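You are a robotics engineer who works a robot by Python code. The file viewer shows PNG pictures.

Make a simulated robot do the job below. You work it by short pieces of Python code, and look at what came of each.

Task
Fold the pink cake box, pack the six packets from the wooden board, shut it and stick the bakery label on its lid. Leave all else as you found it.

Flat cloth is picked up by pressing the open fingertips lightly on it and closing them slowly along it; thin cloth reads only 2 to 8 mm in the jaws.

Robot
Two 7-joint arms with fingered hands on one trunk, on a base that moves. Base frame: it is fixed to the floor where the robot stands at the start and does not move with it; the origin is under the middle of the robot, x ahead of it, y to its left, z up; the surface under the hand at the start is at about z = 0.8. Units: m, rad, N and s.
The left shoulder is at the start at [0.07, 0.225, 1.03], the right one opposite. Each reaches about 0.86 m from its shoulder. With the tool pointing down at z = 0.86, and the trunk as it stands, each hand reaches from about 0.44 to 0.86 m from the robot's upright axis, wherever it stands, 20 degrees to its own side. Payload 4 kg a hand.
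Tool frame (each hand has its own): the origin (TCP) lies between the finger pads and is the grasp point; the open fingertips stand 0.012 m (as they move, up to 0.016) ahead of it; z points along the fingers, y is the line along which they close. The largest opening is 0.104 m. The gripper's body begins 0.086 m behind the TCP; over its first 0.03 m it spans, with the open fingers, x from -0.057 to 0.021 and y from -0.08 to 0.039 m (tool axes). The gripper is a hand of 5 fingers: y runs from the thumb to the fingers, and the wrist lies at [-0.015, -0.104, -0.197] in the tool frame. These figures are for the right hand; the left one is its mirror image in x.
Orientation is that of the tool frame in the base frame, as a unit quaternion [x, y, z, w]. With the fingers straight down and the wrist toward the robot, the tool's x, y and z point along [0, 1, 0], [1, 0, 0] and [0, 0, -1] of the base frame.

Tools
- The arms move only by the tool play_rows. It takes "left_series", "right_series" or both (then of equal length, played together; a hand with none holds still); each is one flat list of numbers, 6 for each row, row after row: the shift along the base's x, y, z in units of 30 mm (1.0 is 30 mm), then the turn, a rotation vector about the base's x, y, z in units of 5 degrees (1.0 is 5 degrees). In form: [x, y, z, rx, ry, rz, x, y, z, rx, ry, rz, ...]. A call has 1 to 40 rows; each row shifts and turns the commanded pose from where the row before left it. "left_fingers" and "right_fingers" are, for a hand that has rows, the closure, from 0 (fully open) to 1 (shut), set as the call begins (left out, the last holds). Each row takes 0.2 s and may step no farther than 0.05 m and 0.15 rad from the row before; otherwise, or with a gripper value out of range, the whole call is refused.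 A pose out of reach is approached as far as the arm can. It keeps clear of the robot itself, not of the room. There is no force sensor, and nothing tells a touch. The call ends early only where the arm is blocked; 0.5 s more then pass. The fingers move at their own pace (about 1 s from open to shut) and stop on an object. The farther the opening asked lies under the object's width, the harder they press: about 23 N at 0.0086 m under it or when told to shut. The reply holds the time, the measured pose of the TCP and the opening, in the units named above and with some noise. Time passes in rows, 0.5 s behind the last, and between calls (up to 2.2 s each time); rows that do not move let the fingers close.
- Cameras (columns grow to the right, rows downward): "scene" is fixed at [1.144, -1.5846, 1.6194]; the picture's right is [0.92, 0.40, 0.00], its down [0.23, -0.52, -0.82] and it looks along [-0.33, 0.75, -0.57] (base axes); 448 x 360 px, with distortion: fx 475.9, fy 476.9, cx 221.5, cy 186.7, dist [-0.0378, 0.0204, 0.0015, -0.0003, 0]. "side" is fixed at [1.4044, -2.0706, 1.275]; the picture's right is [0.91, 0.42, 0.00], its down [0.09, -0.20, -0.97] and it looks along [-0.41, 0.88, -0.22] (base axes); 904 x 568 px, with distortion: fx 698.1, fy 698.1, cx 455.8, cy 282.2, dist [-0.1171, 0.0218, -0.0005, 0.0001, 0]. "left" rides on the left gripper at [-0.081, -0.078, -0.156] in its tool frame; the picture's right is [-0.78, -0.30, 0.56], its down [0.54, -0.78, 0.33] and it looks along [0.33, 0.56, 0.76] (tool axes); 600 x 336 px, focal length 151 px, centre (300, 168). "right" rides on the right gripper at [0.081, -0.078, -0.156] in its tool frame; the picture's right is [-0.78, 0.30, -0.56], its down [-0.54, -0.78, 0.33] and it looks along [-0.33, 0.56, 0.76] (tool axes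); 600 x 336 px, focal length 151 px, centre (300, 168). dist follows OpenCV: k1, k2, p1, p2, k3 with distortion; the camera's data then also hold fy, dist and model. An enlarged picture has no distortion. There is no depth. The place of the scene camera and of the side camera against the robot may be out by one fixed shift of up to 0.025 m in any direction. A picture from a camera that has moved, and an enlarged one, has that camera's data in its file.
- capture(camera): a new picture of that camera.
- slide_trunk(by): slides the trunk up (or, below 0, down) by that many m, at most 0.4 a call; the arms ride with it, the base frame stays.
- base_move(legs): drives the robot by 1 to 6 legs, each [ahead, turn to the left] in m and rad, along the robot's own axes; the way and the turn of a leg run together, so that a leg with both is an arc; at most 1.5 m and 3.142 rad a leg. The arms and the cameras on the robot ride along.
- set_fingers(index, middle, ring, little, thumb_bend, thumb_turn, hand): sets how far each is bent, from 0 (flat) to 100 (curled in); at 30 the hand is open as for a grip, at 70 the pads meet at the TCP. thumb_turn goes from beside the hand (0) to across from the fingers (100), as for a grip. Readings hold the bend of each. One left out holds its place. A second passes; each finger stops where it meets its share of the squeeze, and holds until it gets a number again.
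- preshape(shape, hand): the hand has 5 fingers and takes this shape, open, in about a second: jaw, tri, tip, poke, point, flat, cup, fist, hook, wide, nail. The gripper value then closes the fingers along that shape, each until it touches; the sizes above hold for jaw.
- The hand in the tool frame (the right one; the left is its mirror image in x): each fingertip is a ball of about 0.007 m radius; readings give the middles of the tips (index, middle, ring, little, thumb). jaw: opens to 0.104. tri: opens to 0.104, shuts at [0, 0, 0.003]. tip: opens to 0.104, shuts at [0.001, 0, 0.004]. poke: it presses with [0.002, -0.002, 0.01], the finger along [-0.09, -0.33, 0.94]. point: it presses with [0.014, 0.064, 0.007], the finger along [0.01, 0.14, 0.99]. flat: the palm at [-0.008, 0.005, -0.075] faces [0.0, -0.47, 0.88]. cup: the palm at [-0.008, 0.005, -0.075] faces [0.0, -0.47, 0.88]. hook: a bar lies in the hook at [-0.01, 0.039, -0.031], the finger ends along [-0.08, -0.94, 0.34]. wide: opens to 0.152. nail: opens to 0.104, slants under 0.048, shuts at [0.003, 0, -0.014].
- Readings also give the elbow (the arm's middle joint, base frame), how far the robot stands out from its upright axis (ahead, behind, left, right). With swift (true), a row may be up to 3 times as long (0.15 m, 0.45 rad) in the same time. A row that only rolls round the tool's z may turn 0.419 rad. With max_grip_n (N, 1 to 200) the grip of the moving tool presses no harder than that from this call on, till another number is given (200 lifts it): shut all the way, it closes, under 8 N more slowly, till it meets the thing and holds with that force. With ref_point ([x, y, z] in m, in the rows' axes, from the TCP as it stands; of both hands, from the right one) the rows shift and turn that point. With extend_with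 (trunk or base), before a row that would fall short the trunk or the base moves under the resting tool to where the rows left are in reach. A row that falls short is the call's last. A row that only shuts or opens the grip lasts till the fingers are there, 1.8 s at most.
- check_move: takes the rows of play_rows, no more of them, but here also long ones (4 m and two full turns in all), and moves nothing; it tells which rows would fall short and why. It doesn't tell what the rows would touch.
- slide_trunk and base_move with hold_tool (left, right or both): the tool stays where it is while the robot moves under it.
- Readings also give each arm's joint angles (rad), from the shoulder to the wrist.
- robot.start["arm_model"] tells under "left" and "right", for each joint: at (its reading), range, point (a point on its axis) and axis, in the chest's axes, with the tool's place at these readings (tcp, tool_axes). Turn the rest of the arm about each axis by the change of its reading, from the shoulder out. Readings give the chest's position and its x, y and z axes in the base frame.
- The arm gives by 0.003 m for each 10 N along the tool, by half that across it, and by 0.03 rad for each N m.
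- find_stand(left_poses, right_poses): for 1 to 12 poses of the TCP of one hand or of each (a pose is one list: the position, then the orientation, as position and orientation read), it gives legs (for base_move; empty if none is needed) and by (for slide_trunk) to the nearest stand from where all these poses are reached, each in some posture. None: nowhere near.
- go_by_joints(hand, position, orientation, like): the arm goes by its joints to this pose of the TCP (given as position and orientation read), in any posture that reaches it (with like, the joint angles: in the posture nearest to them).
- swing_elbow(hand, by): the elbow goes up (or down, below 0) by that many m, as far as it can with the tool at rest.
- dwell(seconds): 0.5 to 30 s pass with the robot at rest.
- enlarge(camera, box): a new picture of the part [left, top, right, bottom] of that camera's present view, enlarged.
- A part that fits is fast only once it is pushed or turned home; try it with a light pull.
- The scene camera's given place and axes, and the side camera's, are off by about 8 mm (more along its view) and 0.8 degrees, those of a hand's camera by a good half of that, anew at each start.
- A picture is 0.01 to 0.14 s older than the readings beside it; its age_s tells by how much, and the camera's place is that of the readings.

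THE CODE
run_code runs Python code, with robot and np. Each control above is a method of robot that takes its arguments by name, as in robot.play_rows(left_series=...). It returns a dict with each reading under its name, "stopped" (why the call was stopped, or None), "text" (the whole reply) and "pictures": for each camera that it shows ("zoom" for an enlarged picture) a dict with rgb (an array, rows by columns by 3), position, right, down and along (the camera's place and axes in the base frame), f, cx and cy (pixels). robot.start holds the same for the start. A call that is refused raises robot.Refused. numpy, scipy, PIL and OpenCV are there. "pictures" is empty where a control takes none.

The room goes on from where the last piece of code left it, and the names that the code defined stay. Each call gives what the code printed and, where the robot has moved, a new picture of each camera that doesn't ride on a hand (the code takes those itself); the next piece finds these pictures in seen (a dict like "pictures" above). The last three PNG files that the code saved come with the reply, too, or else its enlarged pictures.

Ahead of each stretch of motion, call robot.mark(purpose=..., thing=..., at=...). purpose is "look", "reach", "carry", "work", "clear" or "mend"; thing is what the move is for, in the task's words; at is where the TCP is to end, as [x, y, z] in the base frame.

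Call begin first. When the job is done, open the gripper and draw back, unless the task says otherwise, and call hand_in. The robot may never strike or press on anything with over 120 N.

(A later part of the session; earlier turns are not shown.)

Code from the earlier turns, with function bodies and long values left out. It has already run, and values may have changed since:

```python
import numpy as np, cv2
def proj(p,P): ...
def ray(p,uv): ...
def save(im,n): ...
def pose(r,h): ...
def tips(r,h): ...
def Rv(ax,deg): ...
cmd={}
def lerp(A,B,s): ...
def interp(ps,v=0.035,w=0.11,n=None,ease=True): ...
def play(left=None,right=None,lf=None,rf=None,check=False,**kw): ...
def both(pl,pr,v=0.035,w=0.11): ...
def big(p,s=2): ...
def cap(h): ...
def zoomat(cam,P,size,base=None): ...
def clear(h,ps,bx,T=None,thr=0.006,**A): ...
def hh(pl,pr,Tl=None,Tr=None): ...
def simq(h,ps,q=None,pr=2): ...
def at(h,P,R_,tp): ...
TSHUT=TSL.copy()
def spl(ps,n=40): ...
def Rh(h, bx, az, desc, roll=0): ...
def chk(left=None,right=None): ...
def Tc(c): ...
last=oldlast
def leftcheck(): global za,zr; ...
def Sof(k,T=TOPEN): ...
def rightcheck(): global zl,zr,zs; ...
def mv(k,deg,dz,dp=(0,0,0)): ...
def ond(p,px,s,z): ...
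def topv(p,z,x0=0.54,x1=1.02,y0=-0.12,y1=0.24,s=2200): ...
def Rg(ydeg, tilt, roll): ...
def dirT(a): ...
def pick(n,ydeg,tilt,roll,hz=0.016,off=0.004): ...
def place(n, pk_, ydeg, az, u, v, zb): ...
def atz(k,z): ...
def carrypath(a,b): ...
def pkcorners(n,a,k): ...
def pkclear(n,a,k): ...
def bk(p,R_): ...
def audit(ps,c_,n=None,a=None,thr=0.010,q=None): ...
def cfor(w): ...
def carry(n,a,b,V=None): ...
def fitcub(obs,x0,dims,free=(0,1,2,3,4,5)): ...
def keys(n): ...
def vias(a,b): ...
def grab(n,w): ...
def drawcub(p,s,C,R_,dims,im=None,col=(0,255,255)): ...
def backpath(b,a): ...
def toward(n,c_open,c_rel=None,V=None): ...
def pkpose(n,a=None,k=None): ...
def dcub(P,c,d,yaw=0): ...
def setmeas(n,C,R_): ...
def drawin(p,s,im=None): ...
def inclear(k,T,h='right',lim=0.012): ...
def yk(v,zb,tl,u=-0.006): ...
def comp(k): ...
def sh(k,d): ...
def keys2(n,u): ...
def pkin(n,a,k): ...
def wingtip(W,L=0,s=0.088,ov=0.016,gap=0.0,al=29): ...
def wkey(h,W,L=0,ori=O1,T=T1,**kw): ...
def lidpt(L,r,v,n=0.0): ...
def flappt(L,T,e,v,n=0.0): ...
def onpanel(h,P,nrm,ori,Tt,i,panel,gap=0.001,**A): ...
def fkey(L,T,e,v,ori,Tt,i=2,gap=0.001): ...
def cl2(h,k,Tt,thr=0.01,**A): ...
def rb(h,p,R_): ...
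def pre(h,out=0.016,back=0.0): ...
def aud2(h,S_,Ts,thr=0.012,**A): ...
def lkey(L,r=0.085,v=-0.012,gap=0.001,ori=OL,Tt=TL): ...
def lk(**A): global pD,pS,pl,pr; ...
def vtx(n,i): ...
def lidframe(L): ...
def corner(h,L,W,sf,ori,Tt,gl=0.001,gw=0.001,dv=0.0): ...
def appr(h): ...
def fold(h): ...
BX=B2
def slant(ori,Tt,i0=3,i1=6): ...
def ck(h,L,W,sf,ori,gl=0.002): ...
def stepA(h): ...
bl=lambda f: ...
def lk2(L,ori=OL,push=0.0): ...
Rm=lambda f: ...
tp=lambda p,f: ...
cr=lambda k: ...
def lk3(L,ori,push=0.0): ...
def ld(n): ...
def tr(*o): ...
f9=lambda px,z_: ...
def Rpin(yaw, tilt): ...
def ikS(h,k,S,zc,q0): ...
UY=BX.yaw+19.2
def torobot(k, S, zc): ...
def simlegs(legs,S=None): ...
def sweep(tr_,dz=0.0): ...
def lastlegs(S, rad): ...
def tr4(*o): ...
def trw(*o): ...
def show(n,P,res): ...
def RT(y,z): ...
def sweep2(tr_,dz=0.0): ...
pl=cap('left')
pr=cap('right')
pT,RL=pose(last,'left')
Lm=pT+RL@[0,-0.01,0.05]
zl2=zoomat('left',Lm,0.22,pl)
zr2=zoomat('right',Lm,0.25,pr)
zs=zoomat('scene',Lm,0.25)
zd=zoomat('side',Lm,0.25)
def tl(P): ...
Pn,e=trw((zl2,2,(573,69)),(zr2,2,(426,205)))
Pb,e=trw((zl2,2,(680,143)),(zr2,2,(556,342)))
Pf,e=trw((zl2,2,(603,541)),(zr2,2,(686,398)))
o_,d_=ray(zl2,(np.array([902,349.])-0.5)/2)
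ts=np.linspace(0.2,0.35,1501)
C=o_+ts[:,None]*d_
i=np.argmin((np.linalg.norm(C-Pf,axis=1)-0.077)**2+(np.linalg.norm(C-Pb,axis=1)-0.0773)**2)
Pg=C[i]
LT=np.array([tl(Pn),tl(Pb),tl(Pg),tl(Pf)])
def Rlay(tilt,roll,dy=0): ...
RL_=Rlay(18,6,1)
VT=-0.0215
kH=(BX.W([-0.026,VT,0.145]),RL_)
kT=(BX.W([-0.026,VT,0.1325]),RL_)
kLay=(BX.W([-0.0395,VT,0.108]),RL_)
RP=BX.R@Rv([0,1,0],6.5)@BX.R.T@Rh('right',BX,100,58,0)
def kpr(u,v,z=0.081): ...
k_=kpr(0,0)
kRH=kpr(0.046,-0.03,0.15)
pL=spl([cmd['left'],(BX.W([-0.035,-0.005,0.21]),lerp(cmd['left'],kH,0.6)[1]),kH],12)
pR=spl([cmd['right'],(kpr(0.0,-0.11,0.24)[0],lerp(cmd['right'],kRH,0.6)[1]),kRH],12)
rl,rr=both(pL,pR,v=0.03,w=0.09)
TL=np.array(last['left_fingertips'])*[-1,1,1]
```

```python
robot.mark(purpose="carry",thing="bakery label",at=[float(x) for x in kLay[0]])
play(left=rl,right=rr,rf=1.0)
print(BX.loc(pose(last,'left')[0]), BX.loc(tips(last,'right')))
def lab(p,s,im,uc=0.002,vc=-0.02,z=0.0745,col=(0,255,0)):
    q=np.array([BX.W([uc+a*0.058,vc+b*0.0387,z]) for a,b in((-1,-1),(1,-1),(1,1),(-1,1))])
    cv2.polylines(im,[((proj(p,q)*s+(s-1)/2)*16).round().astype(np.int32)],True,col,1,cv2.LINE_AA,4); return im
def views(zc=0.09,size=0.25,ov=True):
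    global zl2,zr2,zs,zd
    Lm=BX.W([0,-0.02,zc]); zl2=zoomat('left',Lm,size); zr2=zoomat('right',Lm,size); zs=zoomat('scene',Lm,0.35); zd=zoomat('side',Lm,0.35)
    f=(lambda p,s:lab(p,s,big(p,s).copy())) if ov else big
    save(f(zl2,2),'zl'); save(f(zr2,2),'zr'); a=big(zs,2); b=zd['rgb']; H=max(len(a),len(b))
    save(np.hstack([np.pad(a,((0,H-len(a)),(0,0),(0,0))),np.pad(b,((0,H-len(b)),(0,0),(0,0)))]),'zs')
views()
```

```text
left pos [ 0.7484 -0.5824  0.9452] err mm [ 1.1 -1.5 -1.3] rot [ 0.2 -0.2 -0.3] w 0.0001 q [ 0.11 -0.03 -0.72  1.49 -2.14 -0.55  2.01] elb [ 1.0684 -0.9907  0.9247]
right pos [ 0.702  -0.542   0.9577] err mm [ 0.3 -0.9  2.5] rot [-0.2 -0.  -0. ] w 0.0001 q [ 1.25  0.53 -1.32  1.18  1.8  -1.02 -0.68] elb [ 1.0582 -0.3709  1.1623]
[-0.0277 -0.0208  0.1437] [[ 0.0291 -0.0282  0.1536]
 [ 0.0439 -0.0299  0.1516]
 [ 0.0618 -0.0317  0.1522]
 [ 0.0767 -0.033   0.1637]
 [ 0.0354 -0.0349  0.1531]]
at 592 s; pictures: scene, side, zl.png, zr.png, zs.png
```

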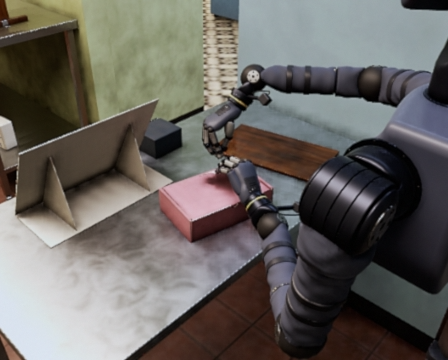

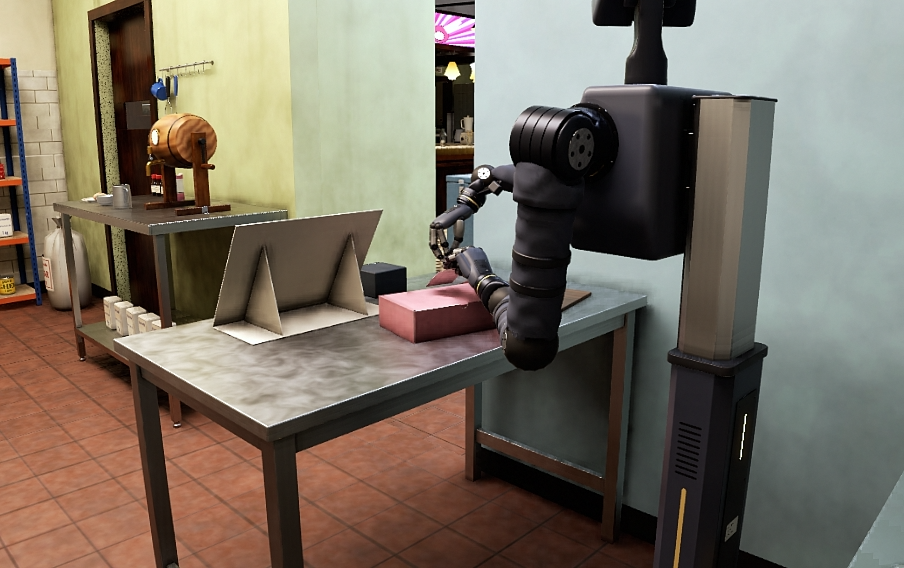

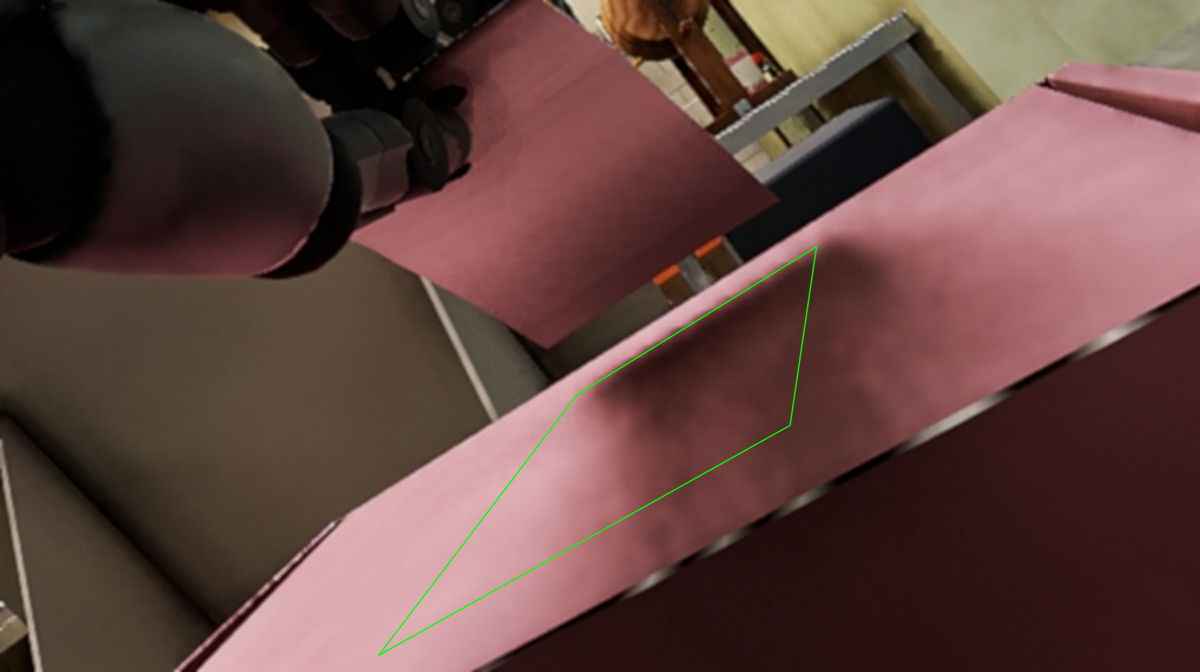

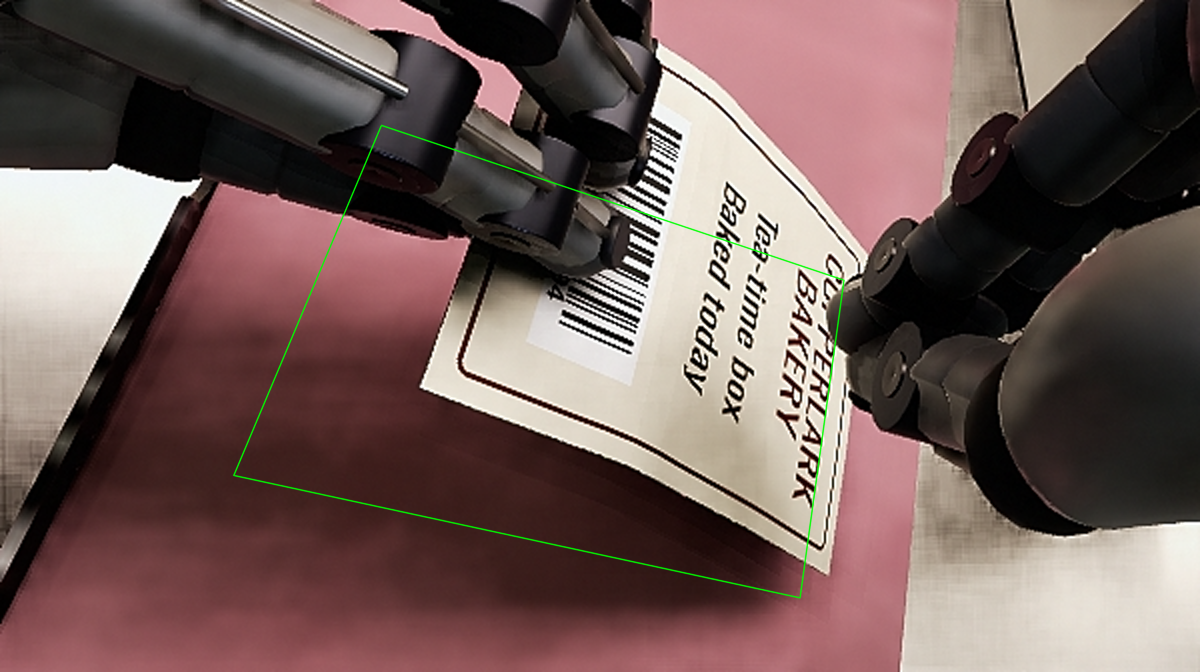

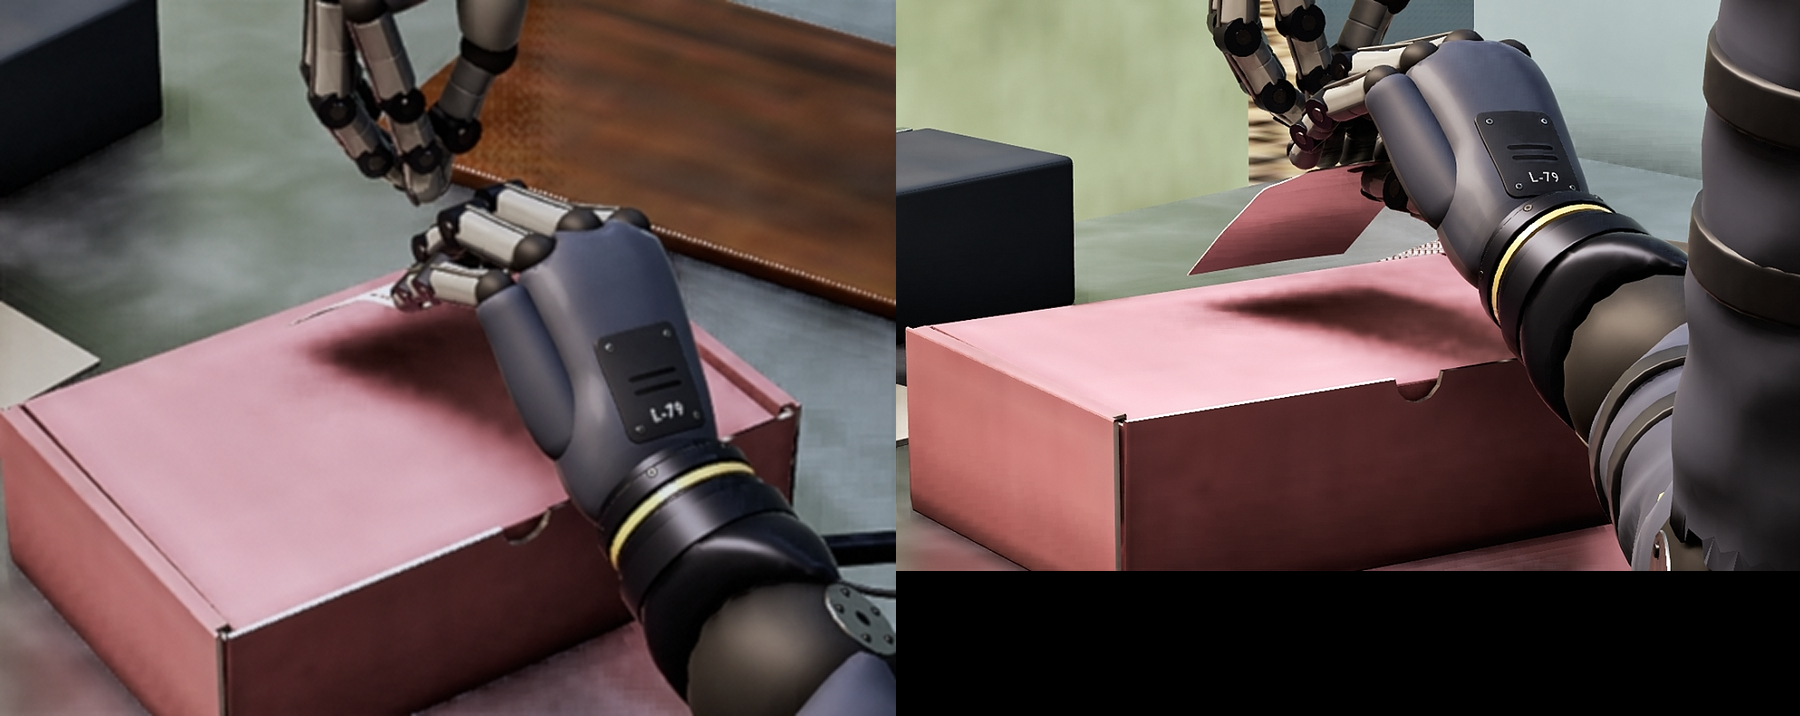

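```python
P_,e=trw((zl2,2,(779,200)),(zr2,2,(829,575))); print('far-',BX.loc(P_),e)
P_,e=trw((zl2,2,(547,348)),(zd,1,(1188-896,274))); print('far+',BX.loc(P_),e)
for px in[(958,0),(900,670),(215,182),(0,610)]: print(BX.loc(ond(zr2,px,2,BX.W([0,0,0.0745])[2])))
print(BX.loc(ond(zr2,(420,386),2,BX.W([0,0,0.1495])[2])))
```

```text
far- [ 0.06   -0.057   0.0883] [0.0013 0.0013]
far+ [0.0602 0.0188 0.0881] [0.0003 0.0003]
[0.0862 0.1256 0.0745]
[ 0.0868 -0.0691  0.0745]
[-0.0804 -0.0053  0.0745]
[-0.0804 -0.0863  0.0745]
[-0.0353 -0.0563  0.1495]
at 592 s; pictures: none, as the robot has not moved
```

```python
kT=(BX.W([-0.0255,VT,0.1315]),RL_); kM=(BX.W([-0.0325,VT,0.120]),RL_); kLay=(BX.W([-0.0375,VT,0.109]),RL_)
rl=interp([cmd['left'],kT,kM,kLay],v=0.009); rr=interp([cmd['right'],kpr(0.041,-0.02,0.108)],n=len(rl))
print(len(rl),chk(rl,rr))
play(left=rl,right=rr)
print(BX.loc(pose(last,'left')[0]), BX.loc(tips(last,'right')))
views()
```

```text
6 every row is in reach
left pos [ 0.7555 -0.5877  0.9097] err mm [-1.5 -0.6 -0.8] rot [ 0.2 -0.2 -0.3] w 0.0001 q [ 0.13  0.01 -0.79  1.4  -2.17 -0.66  2.11] elb [ 1.0591 -1.0041  0.9251]
right pos [ 0.7015 -0.5529  0.9142] err mm [ 1.  -0.7  1. ] rot [-0.2  0.1 -0.1] w 0.0001 q [ 1.18  0.49 -1.33  1.14  1.77 -0.96 -0.71] elb [ 1.0548 -0.3816  1.1382]
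[-0.0366 -0.0201  0.1082] [[ 0.0182 -0.0202  0.1114]
 [ 0.0401 -0.0207  0.1085]
 [ 0.0563 -0.0223  0.1087]
 [ 0.0712 -0.0237  0.1202]
 [ 0.0302 -0.0152  0.1148]]
at 593 s; pictures: scene, side, zl.png, zr.png, zs.png
```

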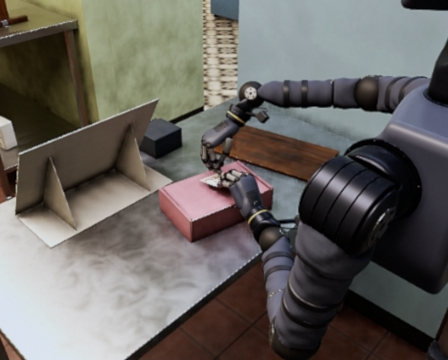

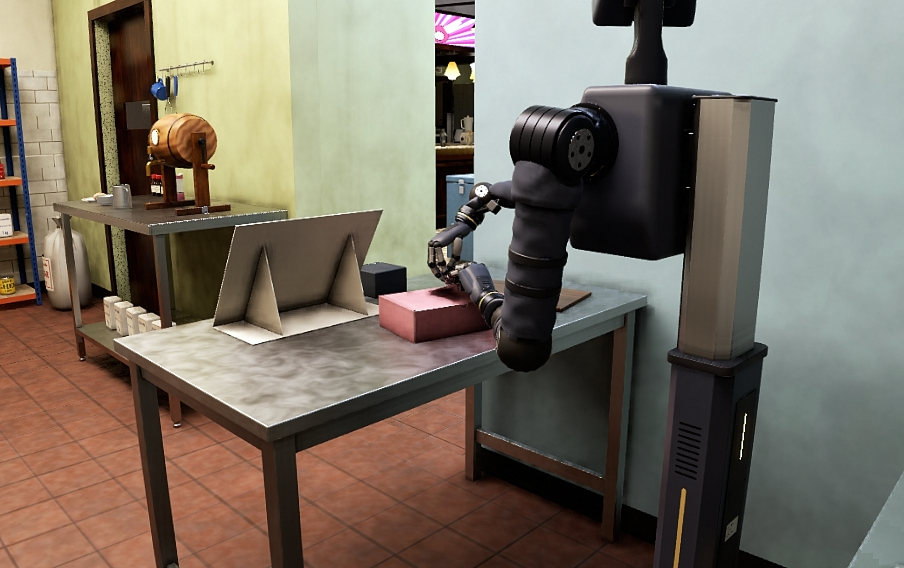

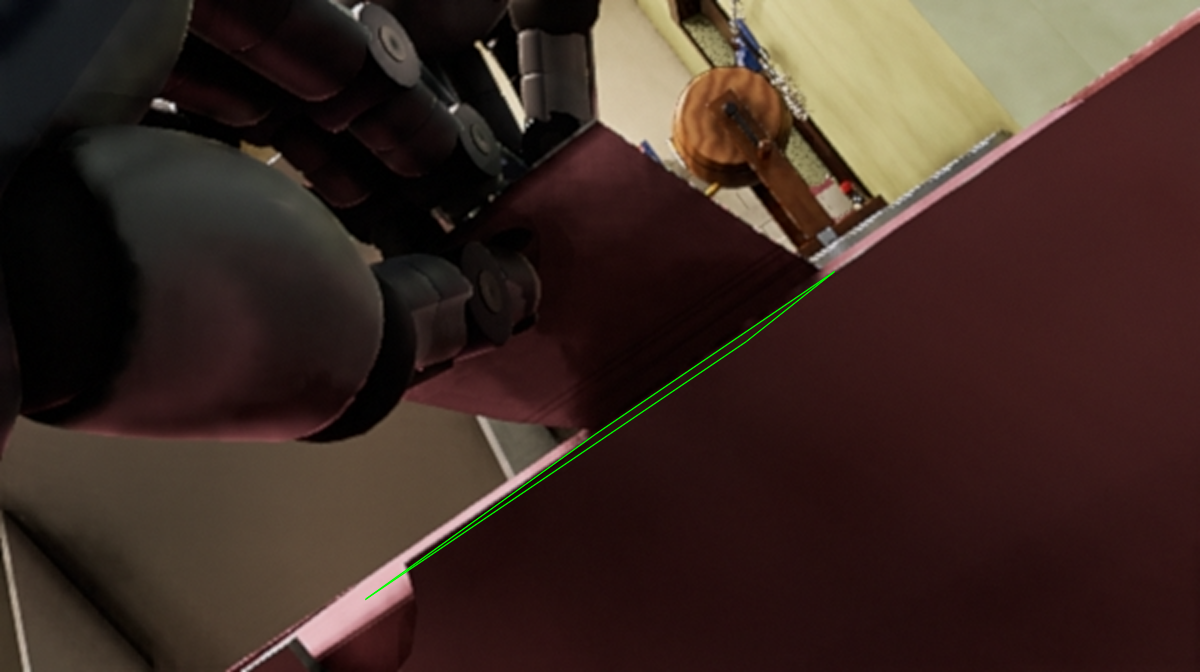

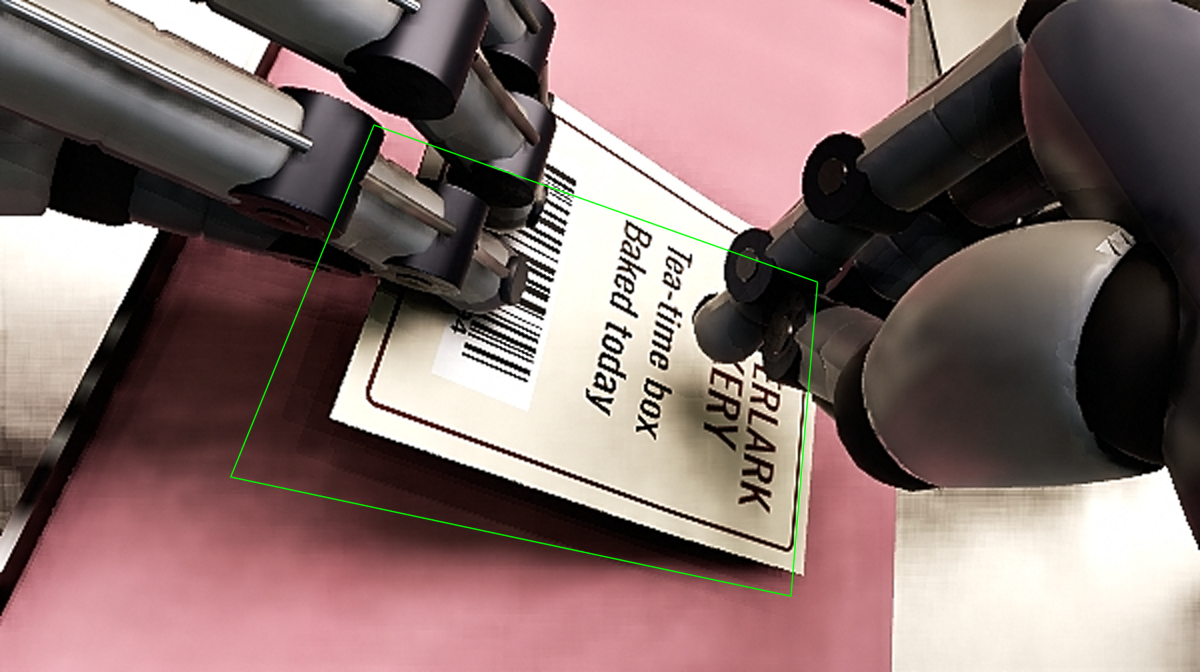

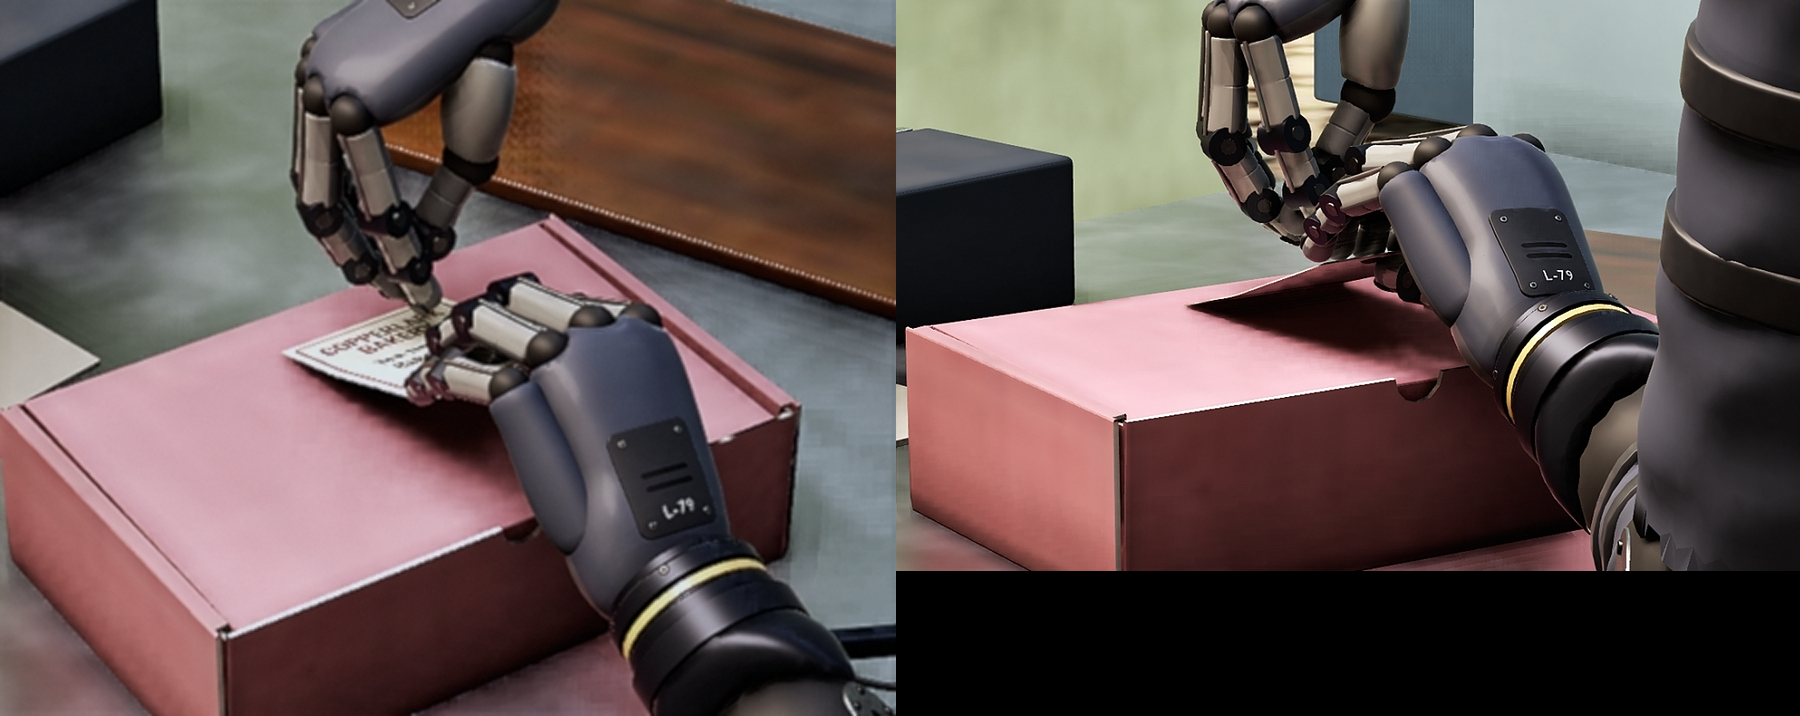

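```python
kPin=kpr(0.042,-0.017,0.0785); kL2=(BX.W([-0.036,VT,0.107]),RL_)
rr=interp([cmd['right'],kpr(0.042,-0.017,0.09),kPin],v=0.008)+[kPin]; rl=interp([cmd['left'],kL2],n=len(rr))
robot.mark(purpose="work",thing="bakery label",at=[float(x) for x in kPin[0]])
print(len(rl),chk(rl,rr))
play(left=rl,right=rr)
print(BX.loc(pose(last,'left')[0]), BX.loc(tips(last,'right')), BX.loc(tips(last,'left')))
views()
```

```text
6 every row is in reach
left pos [ 0.7552 -0.5882  0.9082] err mm [-0.6 -1.9 -0.3] rot [ 0.1 -0.1 -0.4] w 0.0001 q [ 0.13  0.01 -0.8   1.38 -2.18 -0.67  2.12] elb [ 1.0555 -1.0019  0.9257]
right pos [ 0.6983 -0.5558  0.8899] err mm [ 0.3 -1.6  6.2] rot [-0.1  0.3 -0.3] w 0.0001 q [ 1.13  0.46 -1.32  1.08  1.76 -0.94 -0.77] elb [ 1.0531 -0.3943  1.1237]
[-0.0366 -0.0196  0.1067] [[ 0.0217 -0.0151  0.086 ]
 [ 0.0413 -0.0165  0.0842]
 [ 0.0575 -0.0182  0.0846]
 [ 0.0723 -0.0196  0.0961]
 [ 0.032  -0.0118  0.0895]] [[-0.0309 -0.0258  0.1112]
 [-0.0307 -0.0108  0.1122]
 [-0.0357  0.0067  0.1154]
 [-0.0461  0.0235  0.118 ]
 [-0.0354 -0.0186  0.1007]]
at 595 s; pictures: scene, side, zl.png, zr.png, zs.png
```

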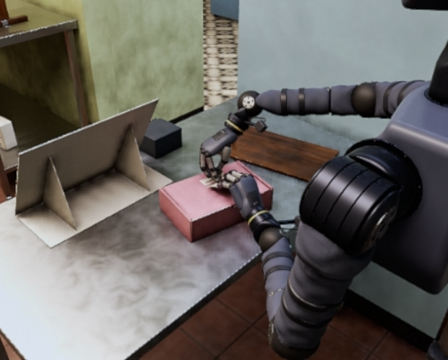

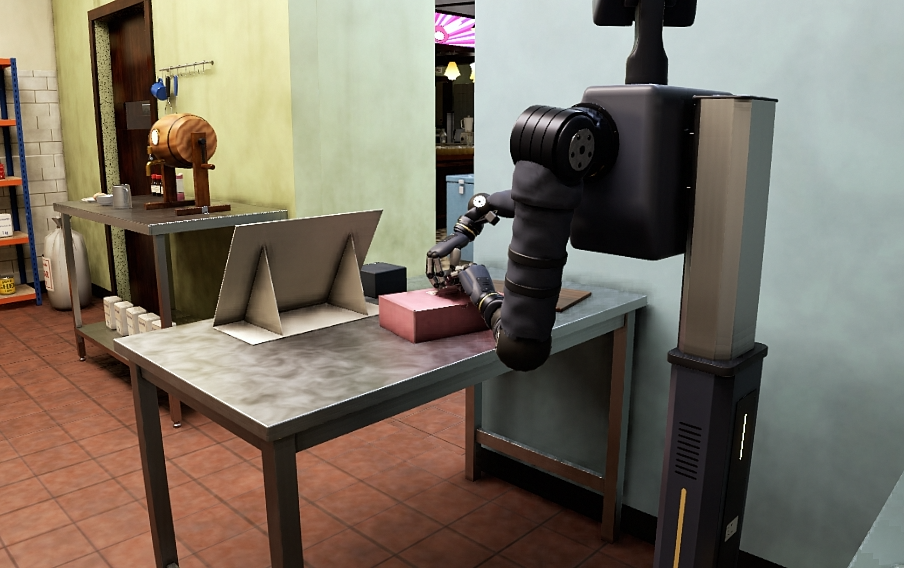

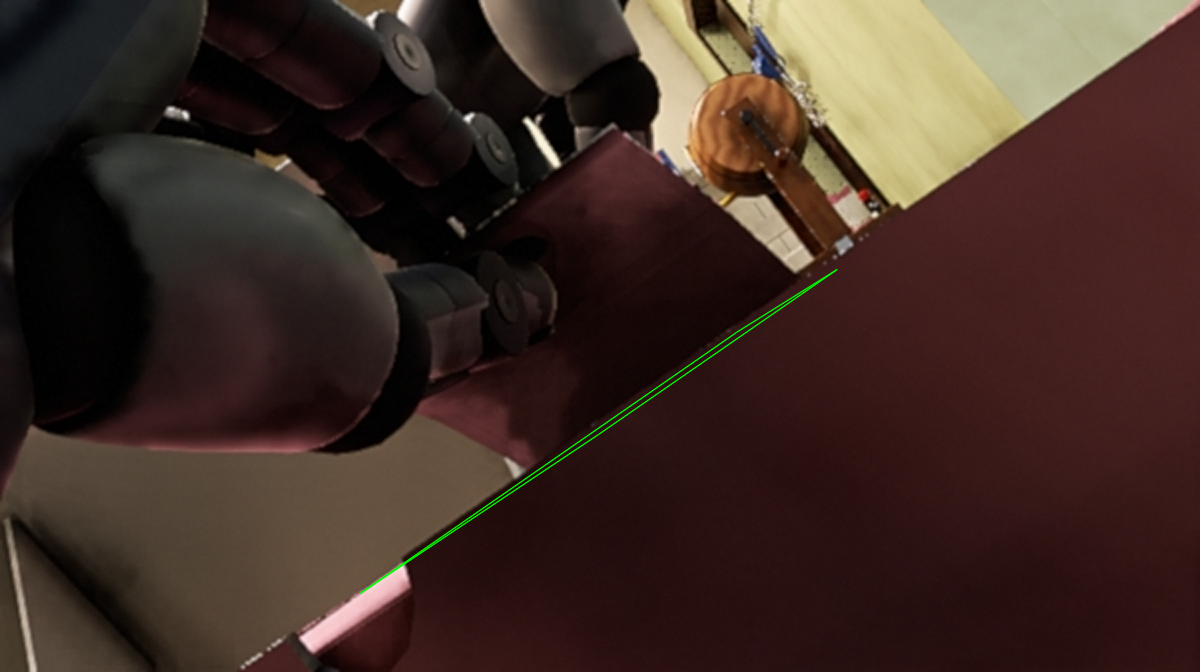

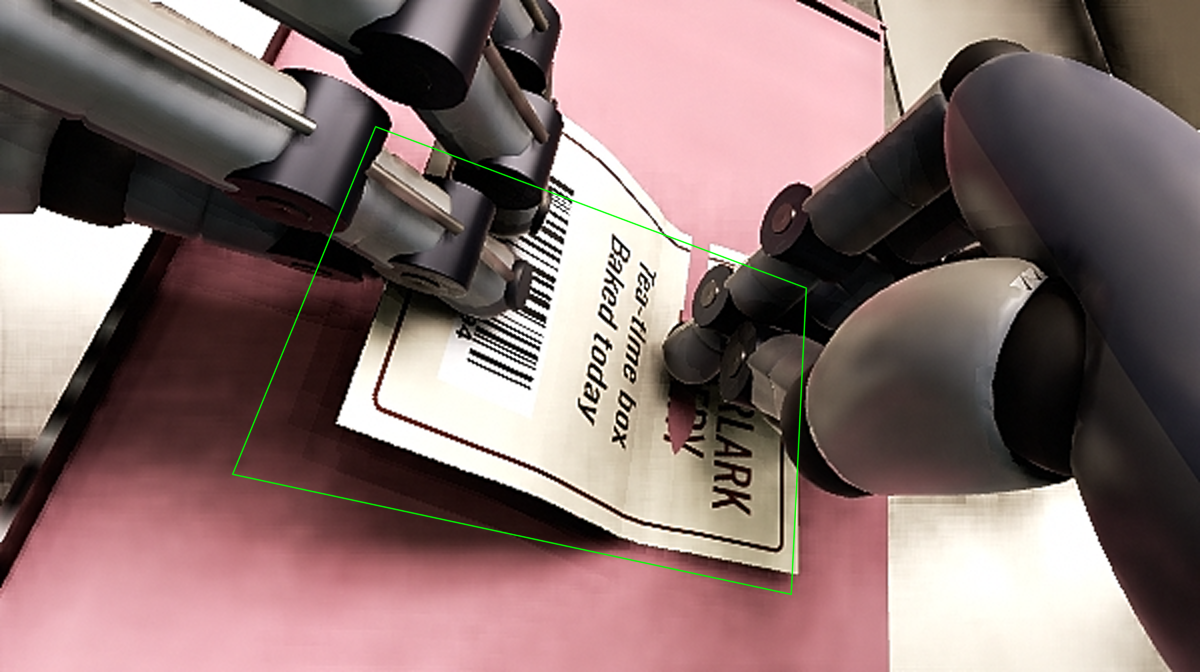

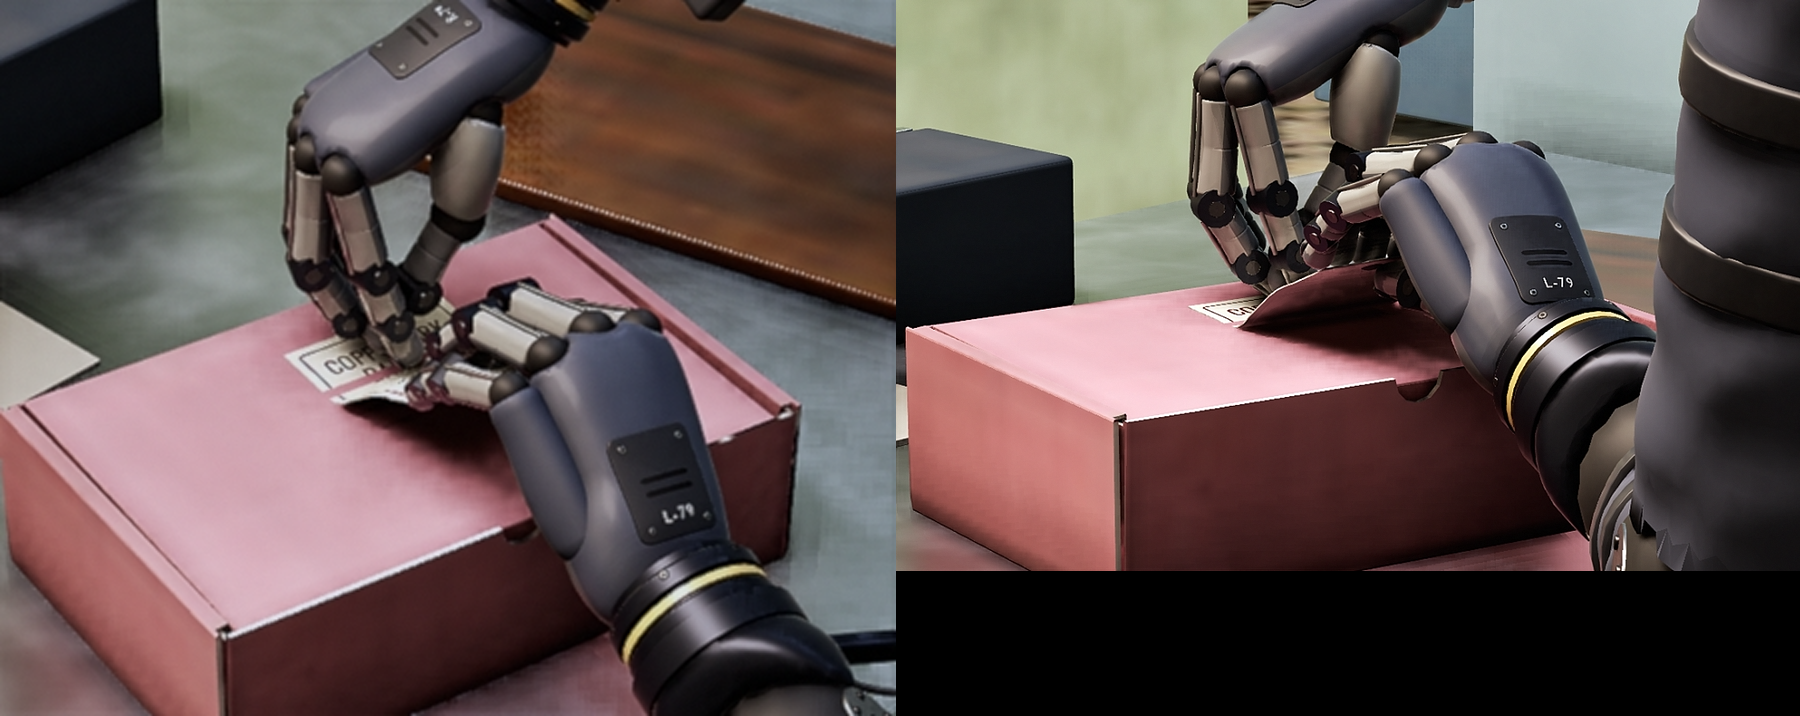

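```python
kO1=(BX.W([-0.075,VT,0.113]),RL_); kO2=(BX.W([-0.125,0.0,0.135]),RL_); kO3=(BX.W([-0.16,0.05,0.175]),Rlay(22,3,1))
rl=[cmd['left']]+interp([cmd['left'],kO1],v=0.012,ease=False)+interp([kO1,kO2,kO3],v=0.028)
print(len(rl),chk(left=rl)); print([clear('left',k,BX,Tc(0.86),0.008) for k in rl[:6]])
robot.mark(purpose="clear",thing="bakery label",at=[float(x) for x in kO3[0]])
play(left=rl,lf=0.86)
print(BX.loc(tips(last,'right')))
views()
```

```text
11 every row is in reach
[{}, {}, {}, {}, {}, {}]
left pos [ 0.8222 -0.7155  0.9778] err mm [ 0.6 -2.2  1.3] rot [ 0.   0.2 -0.1] w 0.0146 q [-0.27  0.24 -0.66  2.06 -1.87 -0.48  1.74] elb [ 1.1521 -1.1212  0.93  ]
[[ 0.0216 -0.0149  0.0855]
 [ 0.0412 -0.0164  0.0839]
 [ 0.0567 -0.0178  0.0851]
 [ 0.0722 -0.0195  0.0958]
 [ 0.0319 -0.0117  0.0891]]
at 598 s; pictures: scene, side, zl.png, zr.png, zs.png
```

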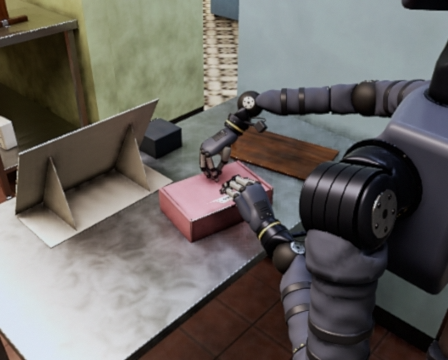

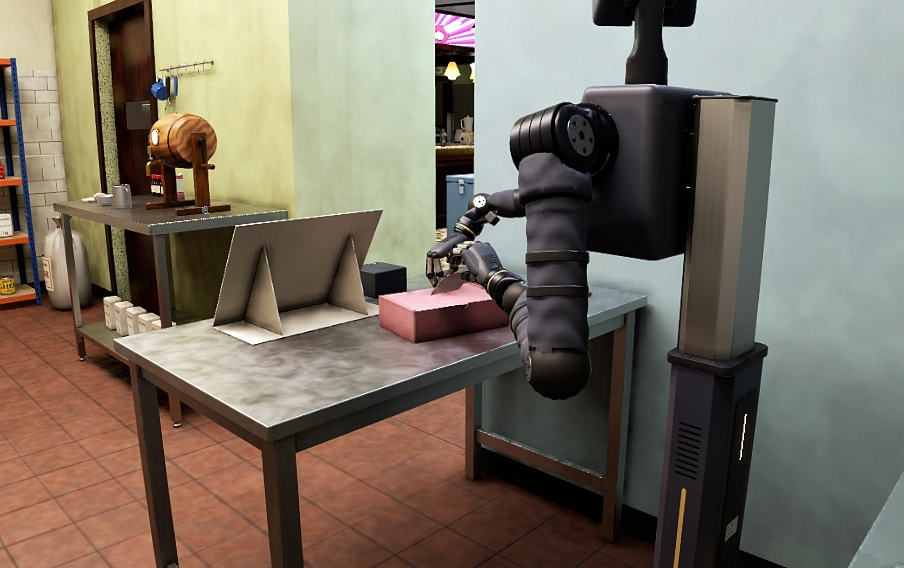

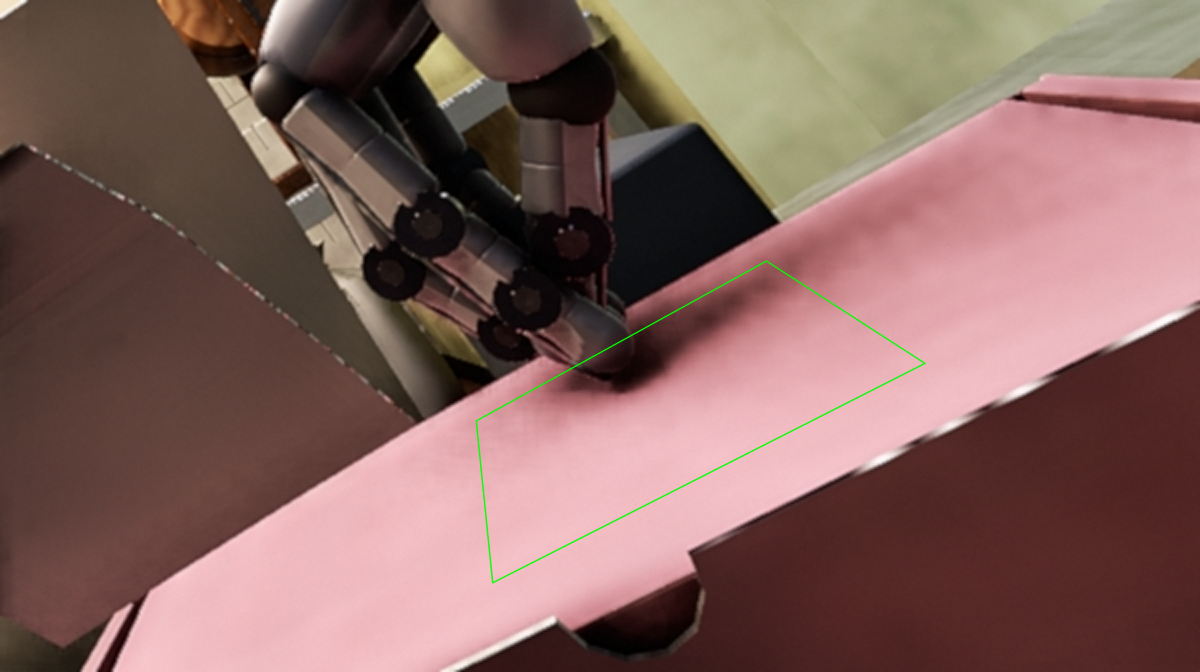

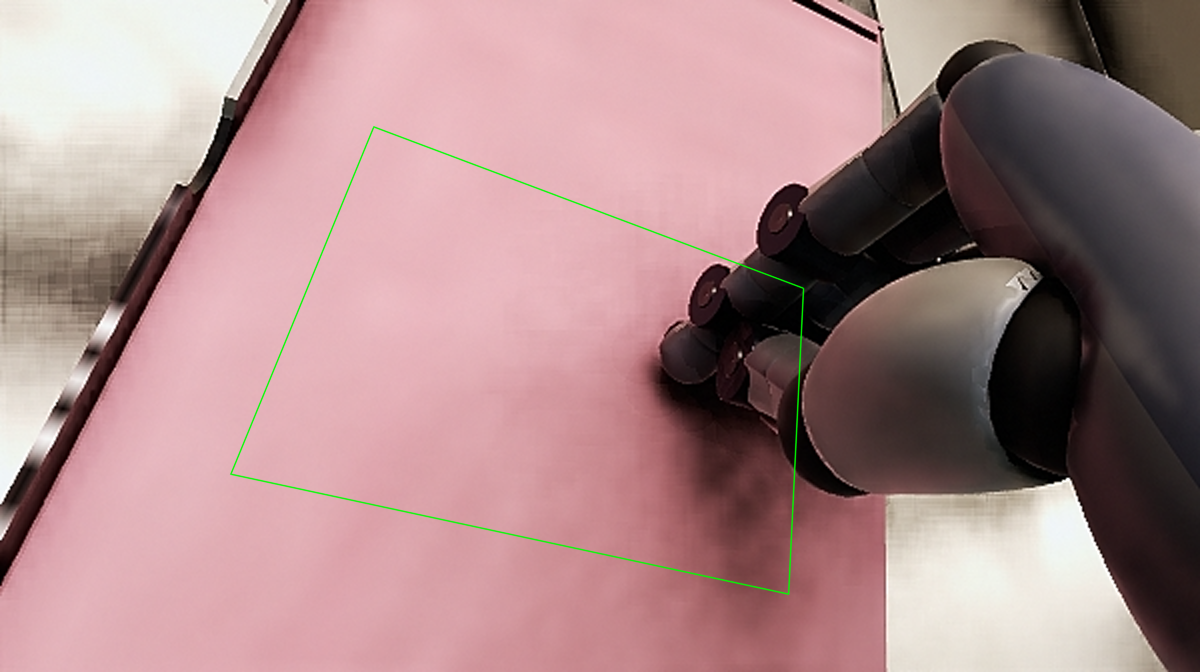

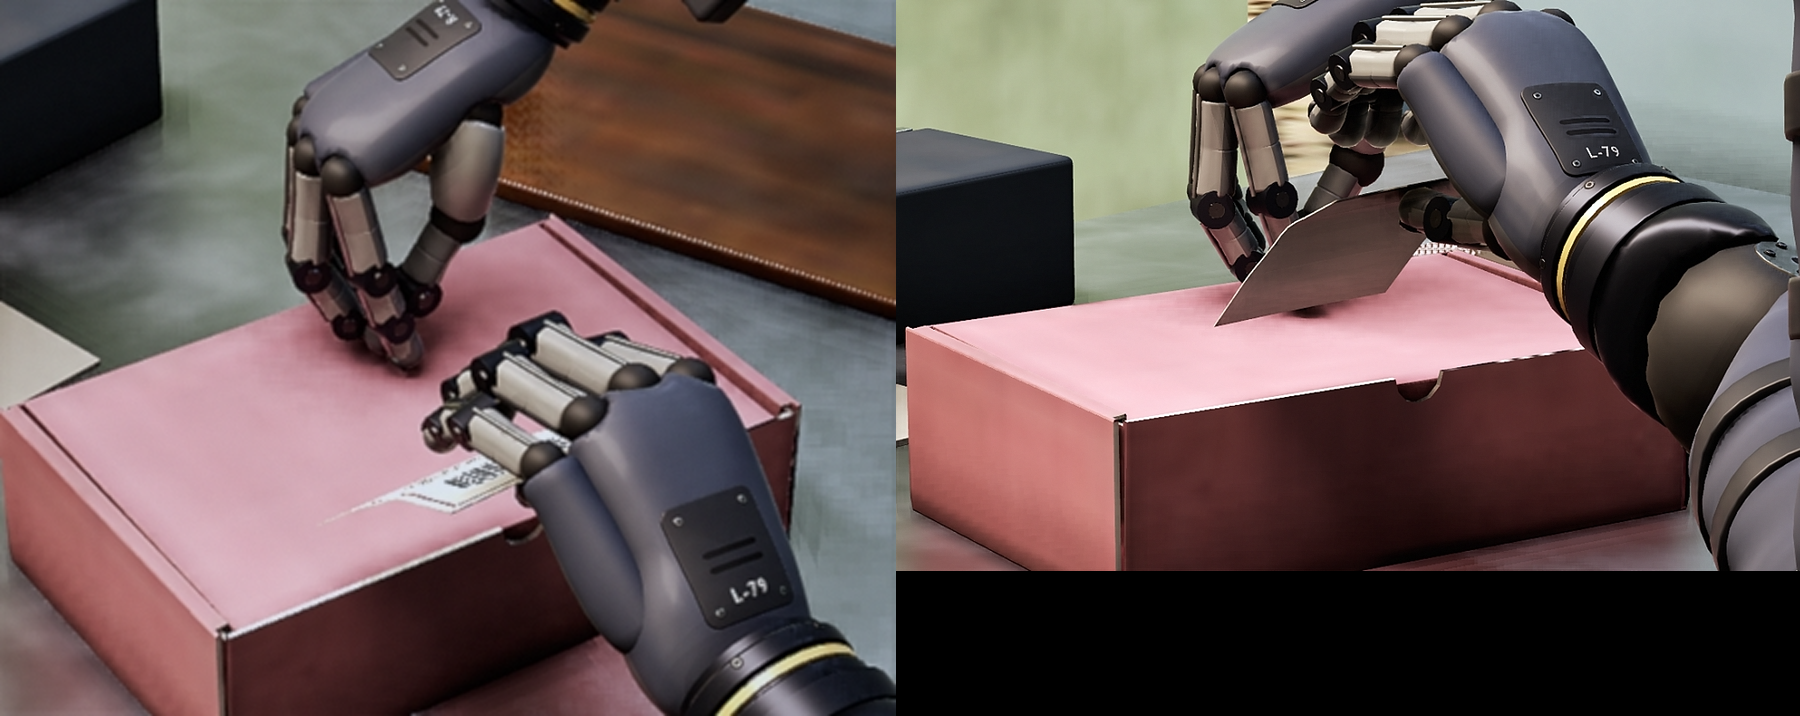

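```python
pT,RL=pose(last,'left'); Lm=pT+RL@[0,-0.015,0.03]
pl=cap('left'); pr=cap('right')
zl2=zoomat('left',Lm,0.2,pl); zr2=zoomat('right',Lm,0.25,pr); zd=zoomat('side',Lm,0.2)
save(big(zl2,2),'zl'); save(big(zr2,2),'zr'); save(zd['rgb'],'zs')
print(last['left_fingertips'],last['left_bend'],last['left_gripper_width']); print(last['text'][:1500])
```

```text
[[-0.0064, 0.0141, 0.0041], [0.0116, 0.0147, 0.0035], [0.0281, 0.0151, -0.0002], [0.0432, 0.0161, -0.0119], [-0.0006, -0.0161, 0.0026]] [65.0, 64.0, 65.0, 64.0, 65.0, 100.0] 0.0146
t: 598.3
left_position: [0.8222, -0.7155, 0.9778]
left_orientation: [-0.384, 0.734, 0.482, -0.286]
left_gripper_width: 0.0146
left_shape: jaw
left_bend: [65.0, 64.0, 65.0, 64.0, 65.0, 100.0]
left_fingertips: [[-0.0064, 0.0141, 0.0041], [0.0116, 0.0147, 0.0035], [0.0281, 0.0151, -0.0002], [0.0432, 0.0161, -0.0119], [-0.0006, -0.0161, 0.0026]]
left_joint angles: [-0.272, 0.237, -0.66, 2.061, -1.874, -0.482, 1.744]
left_elbow: [1.1521, -1.1212, 0.93]
right_position: [0.6983, -0.556, 0.8895]
right_orientation: [0.928, -0.367, 0.039, 0.047]
right_gripper_width: 0.0001
right_shape: jaw
right_bend: [72.0, 71.0, 71.0, 71.0, 75.0, 100.0]
right_fingertips: [[0.0069, -0.0004, 0.0032], [-0.0127, 0.0017, 0.0029], [-0.028, 0.0032, 0.0001], [-0.0423, 0.0051, -0.0121], [-0.0022, 0.0049, -0.0011]]
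right_joint angles: [1.147, 0.461, -1.344, 1.08, 1.785, -0.923, -0.773]
right_elbow: [1.0516, -0.3915, 1.1257]
left joints allow a turn about the tool's z of: [4.712, -0.873]
trunk travel left (down, up): [-0.744, 0.196]
robot x, y, heading: [1.2489, -0.846, 2.782]
stands out: [0.695, 0.27, 0.361, 0.429]
chest position: [1.253, -0.8464, 1.2481]
chest axes: [[-0.9353, 0.3539, 0.0006], [-0.3539, -0.9353, -0.0001], [0.0005, -0.0003, 1.0]]
at 598 s; pictures: zl.png, zr.png, zs.png
```

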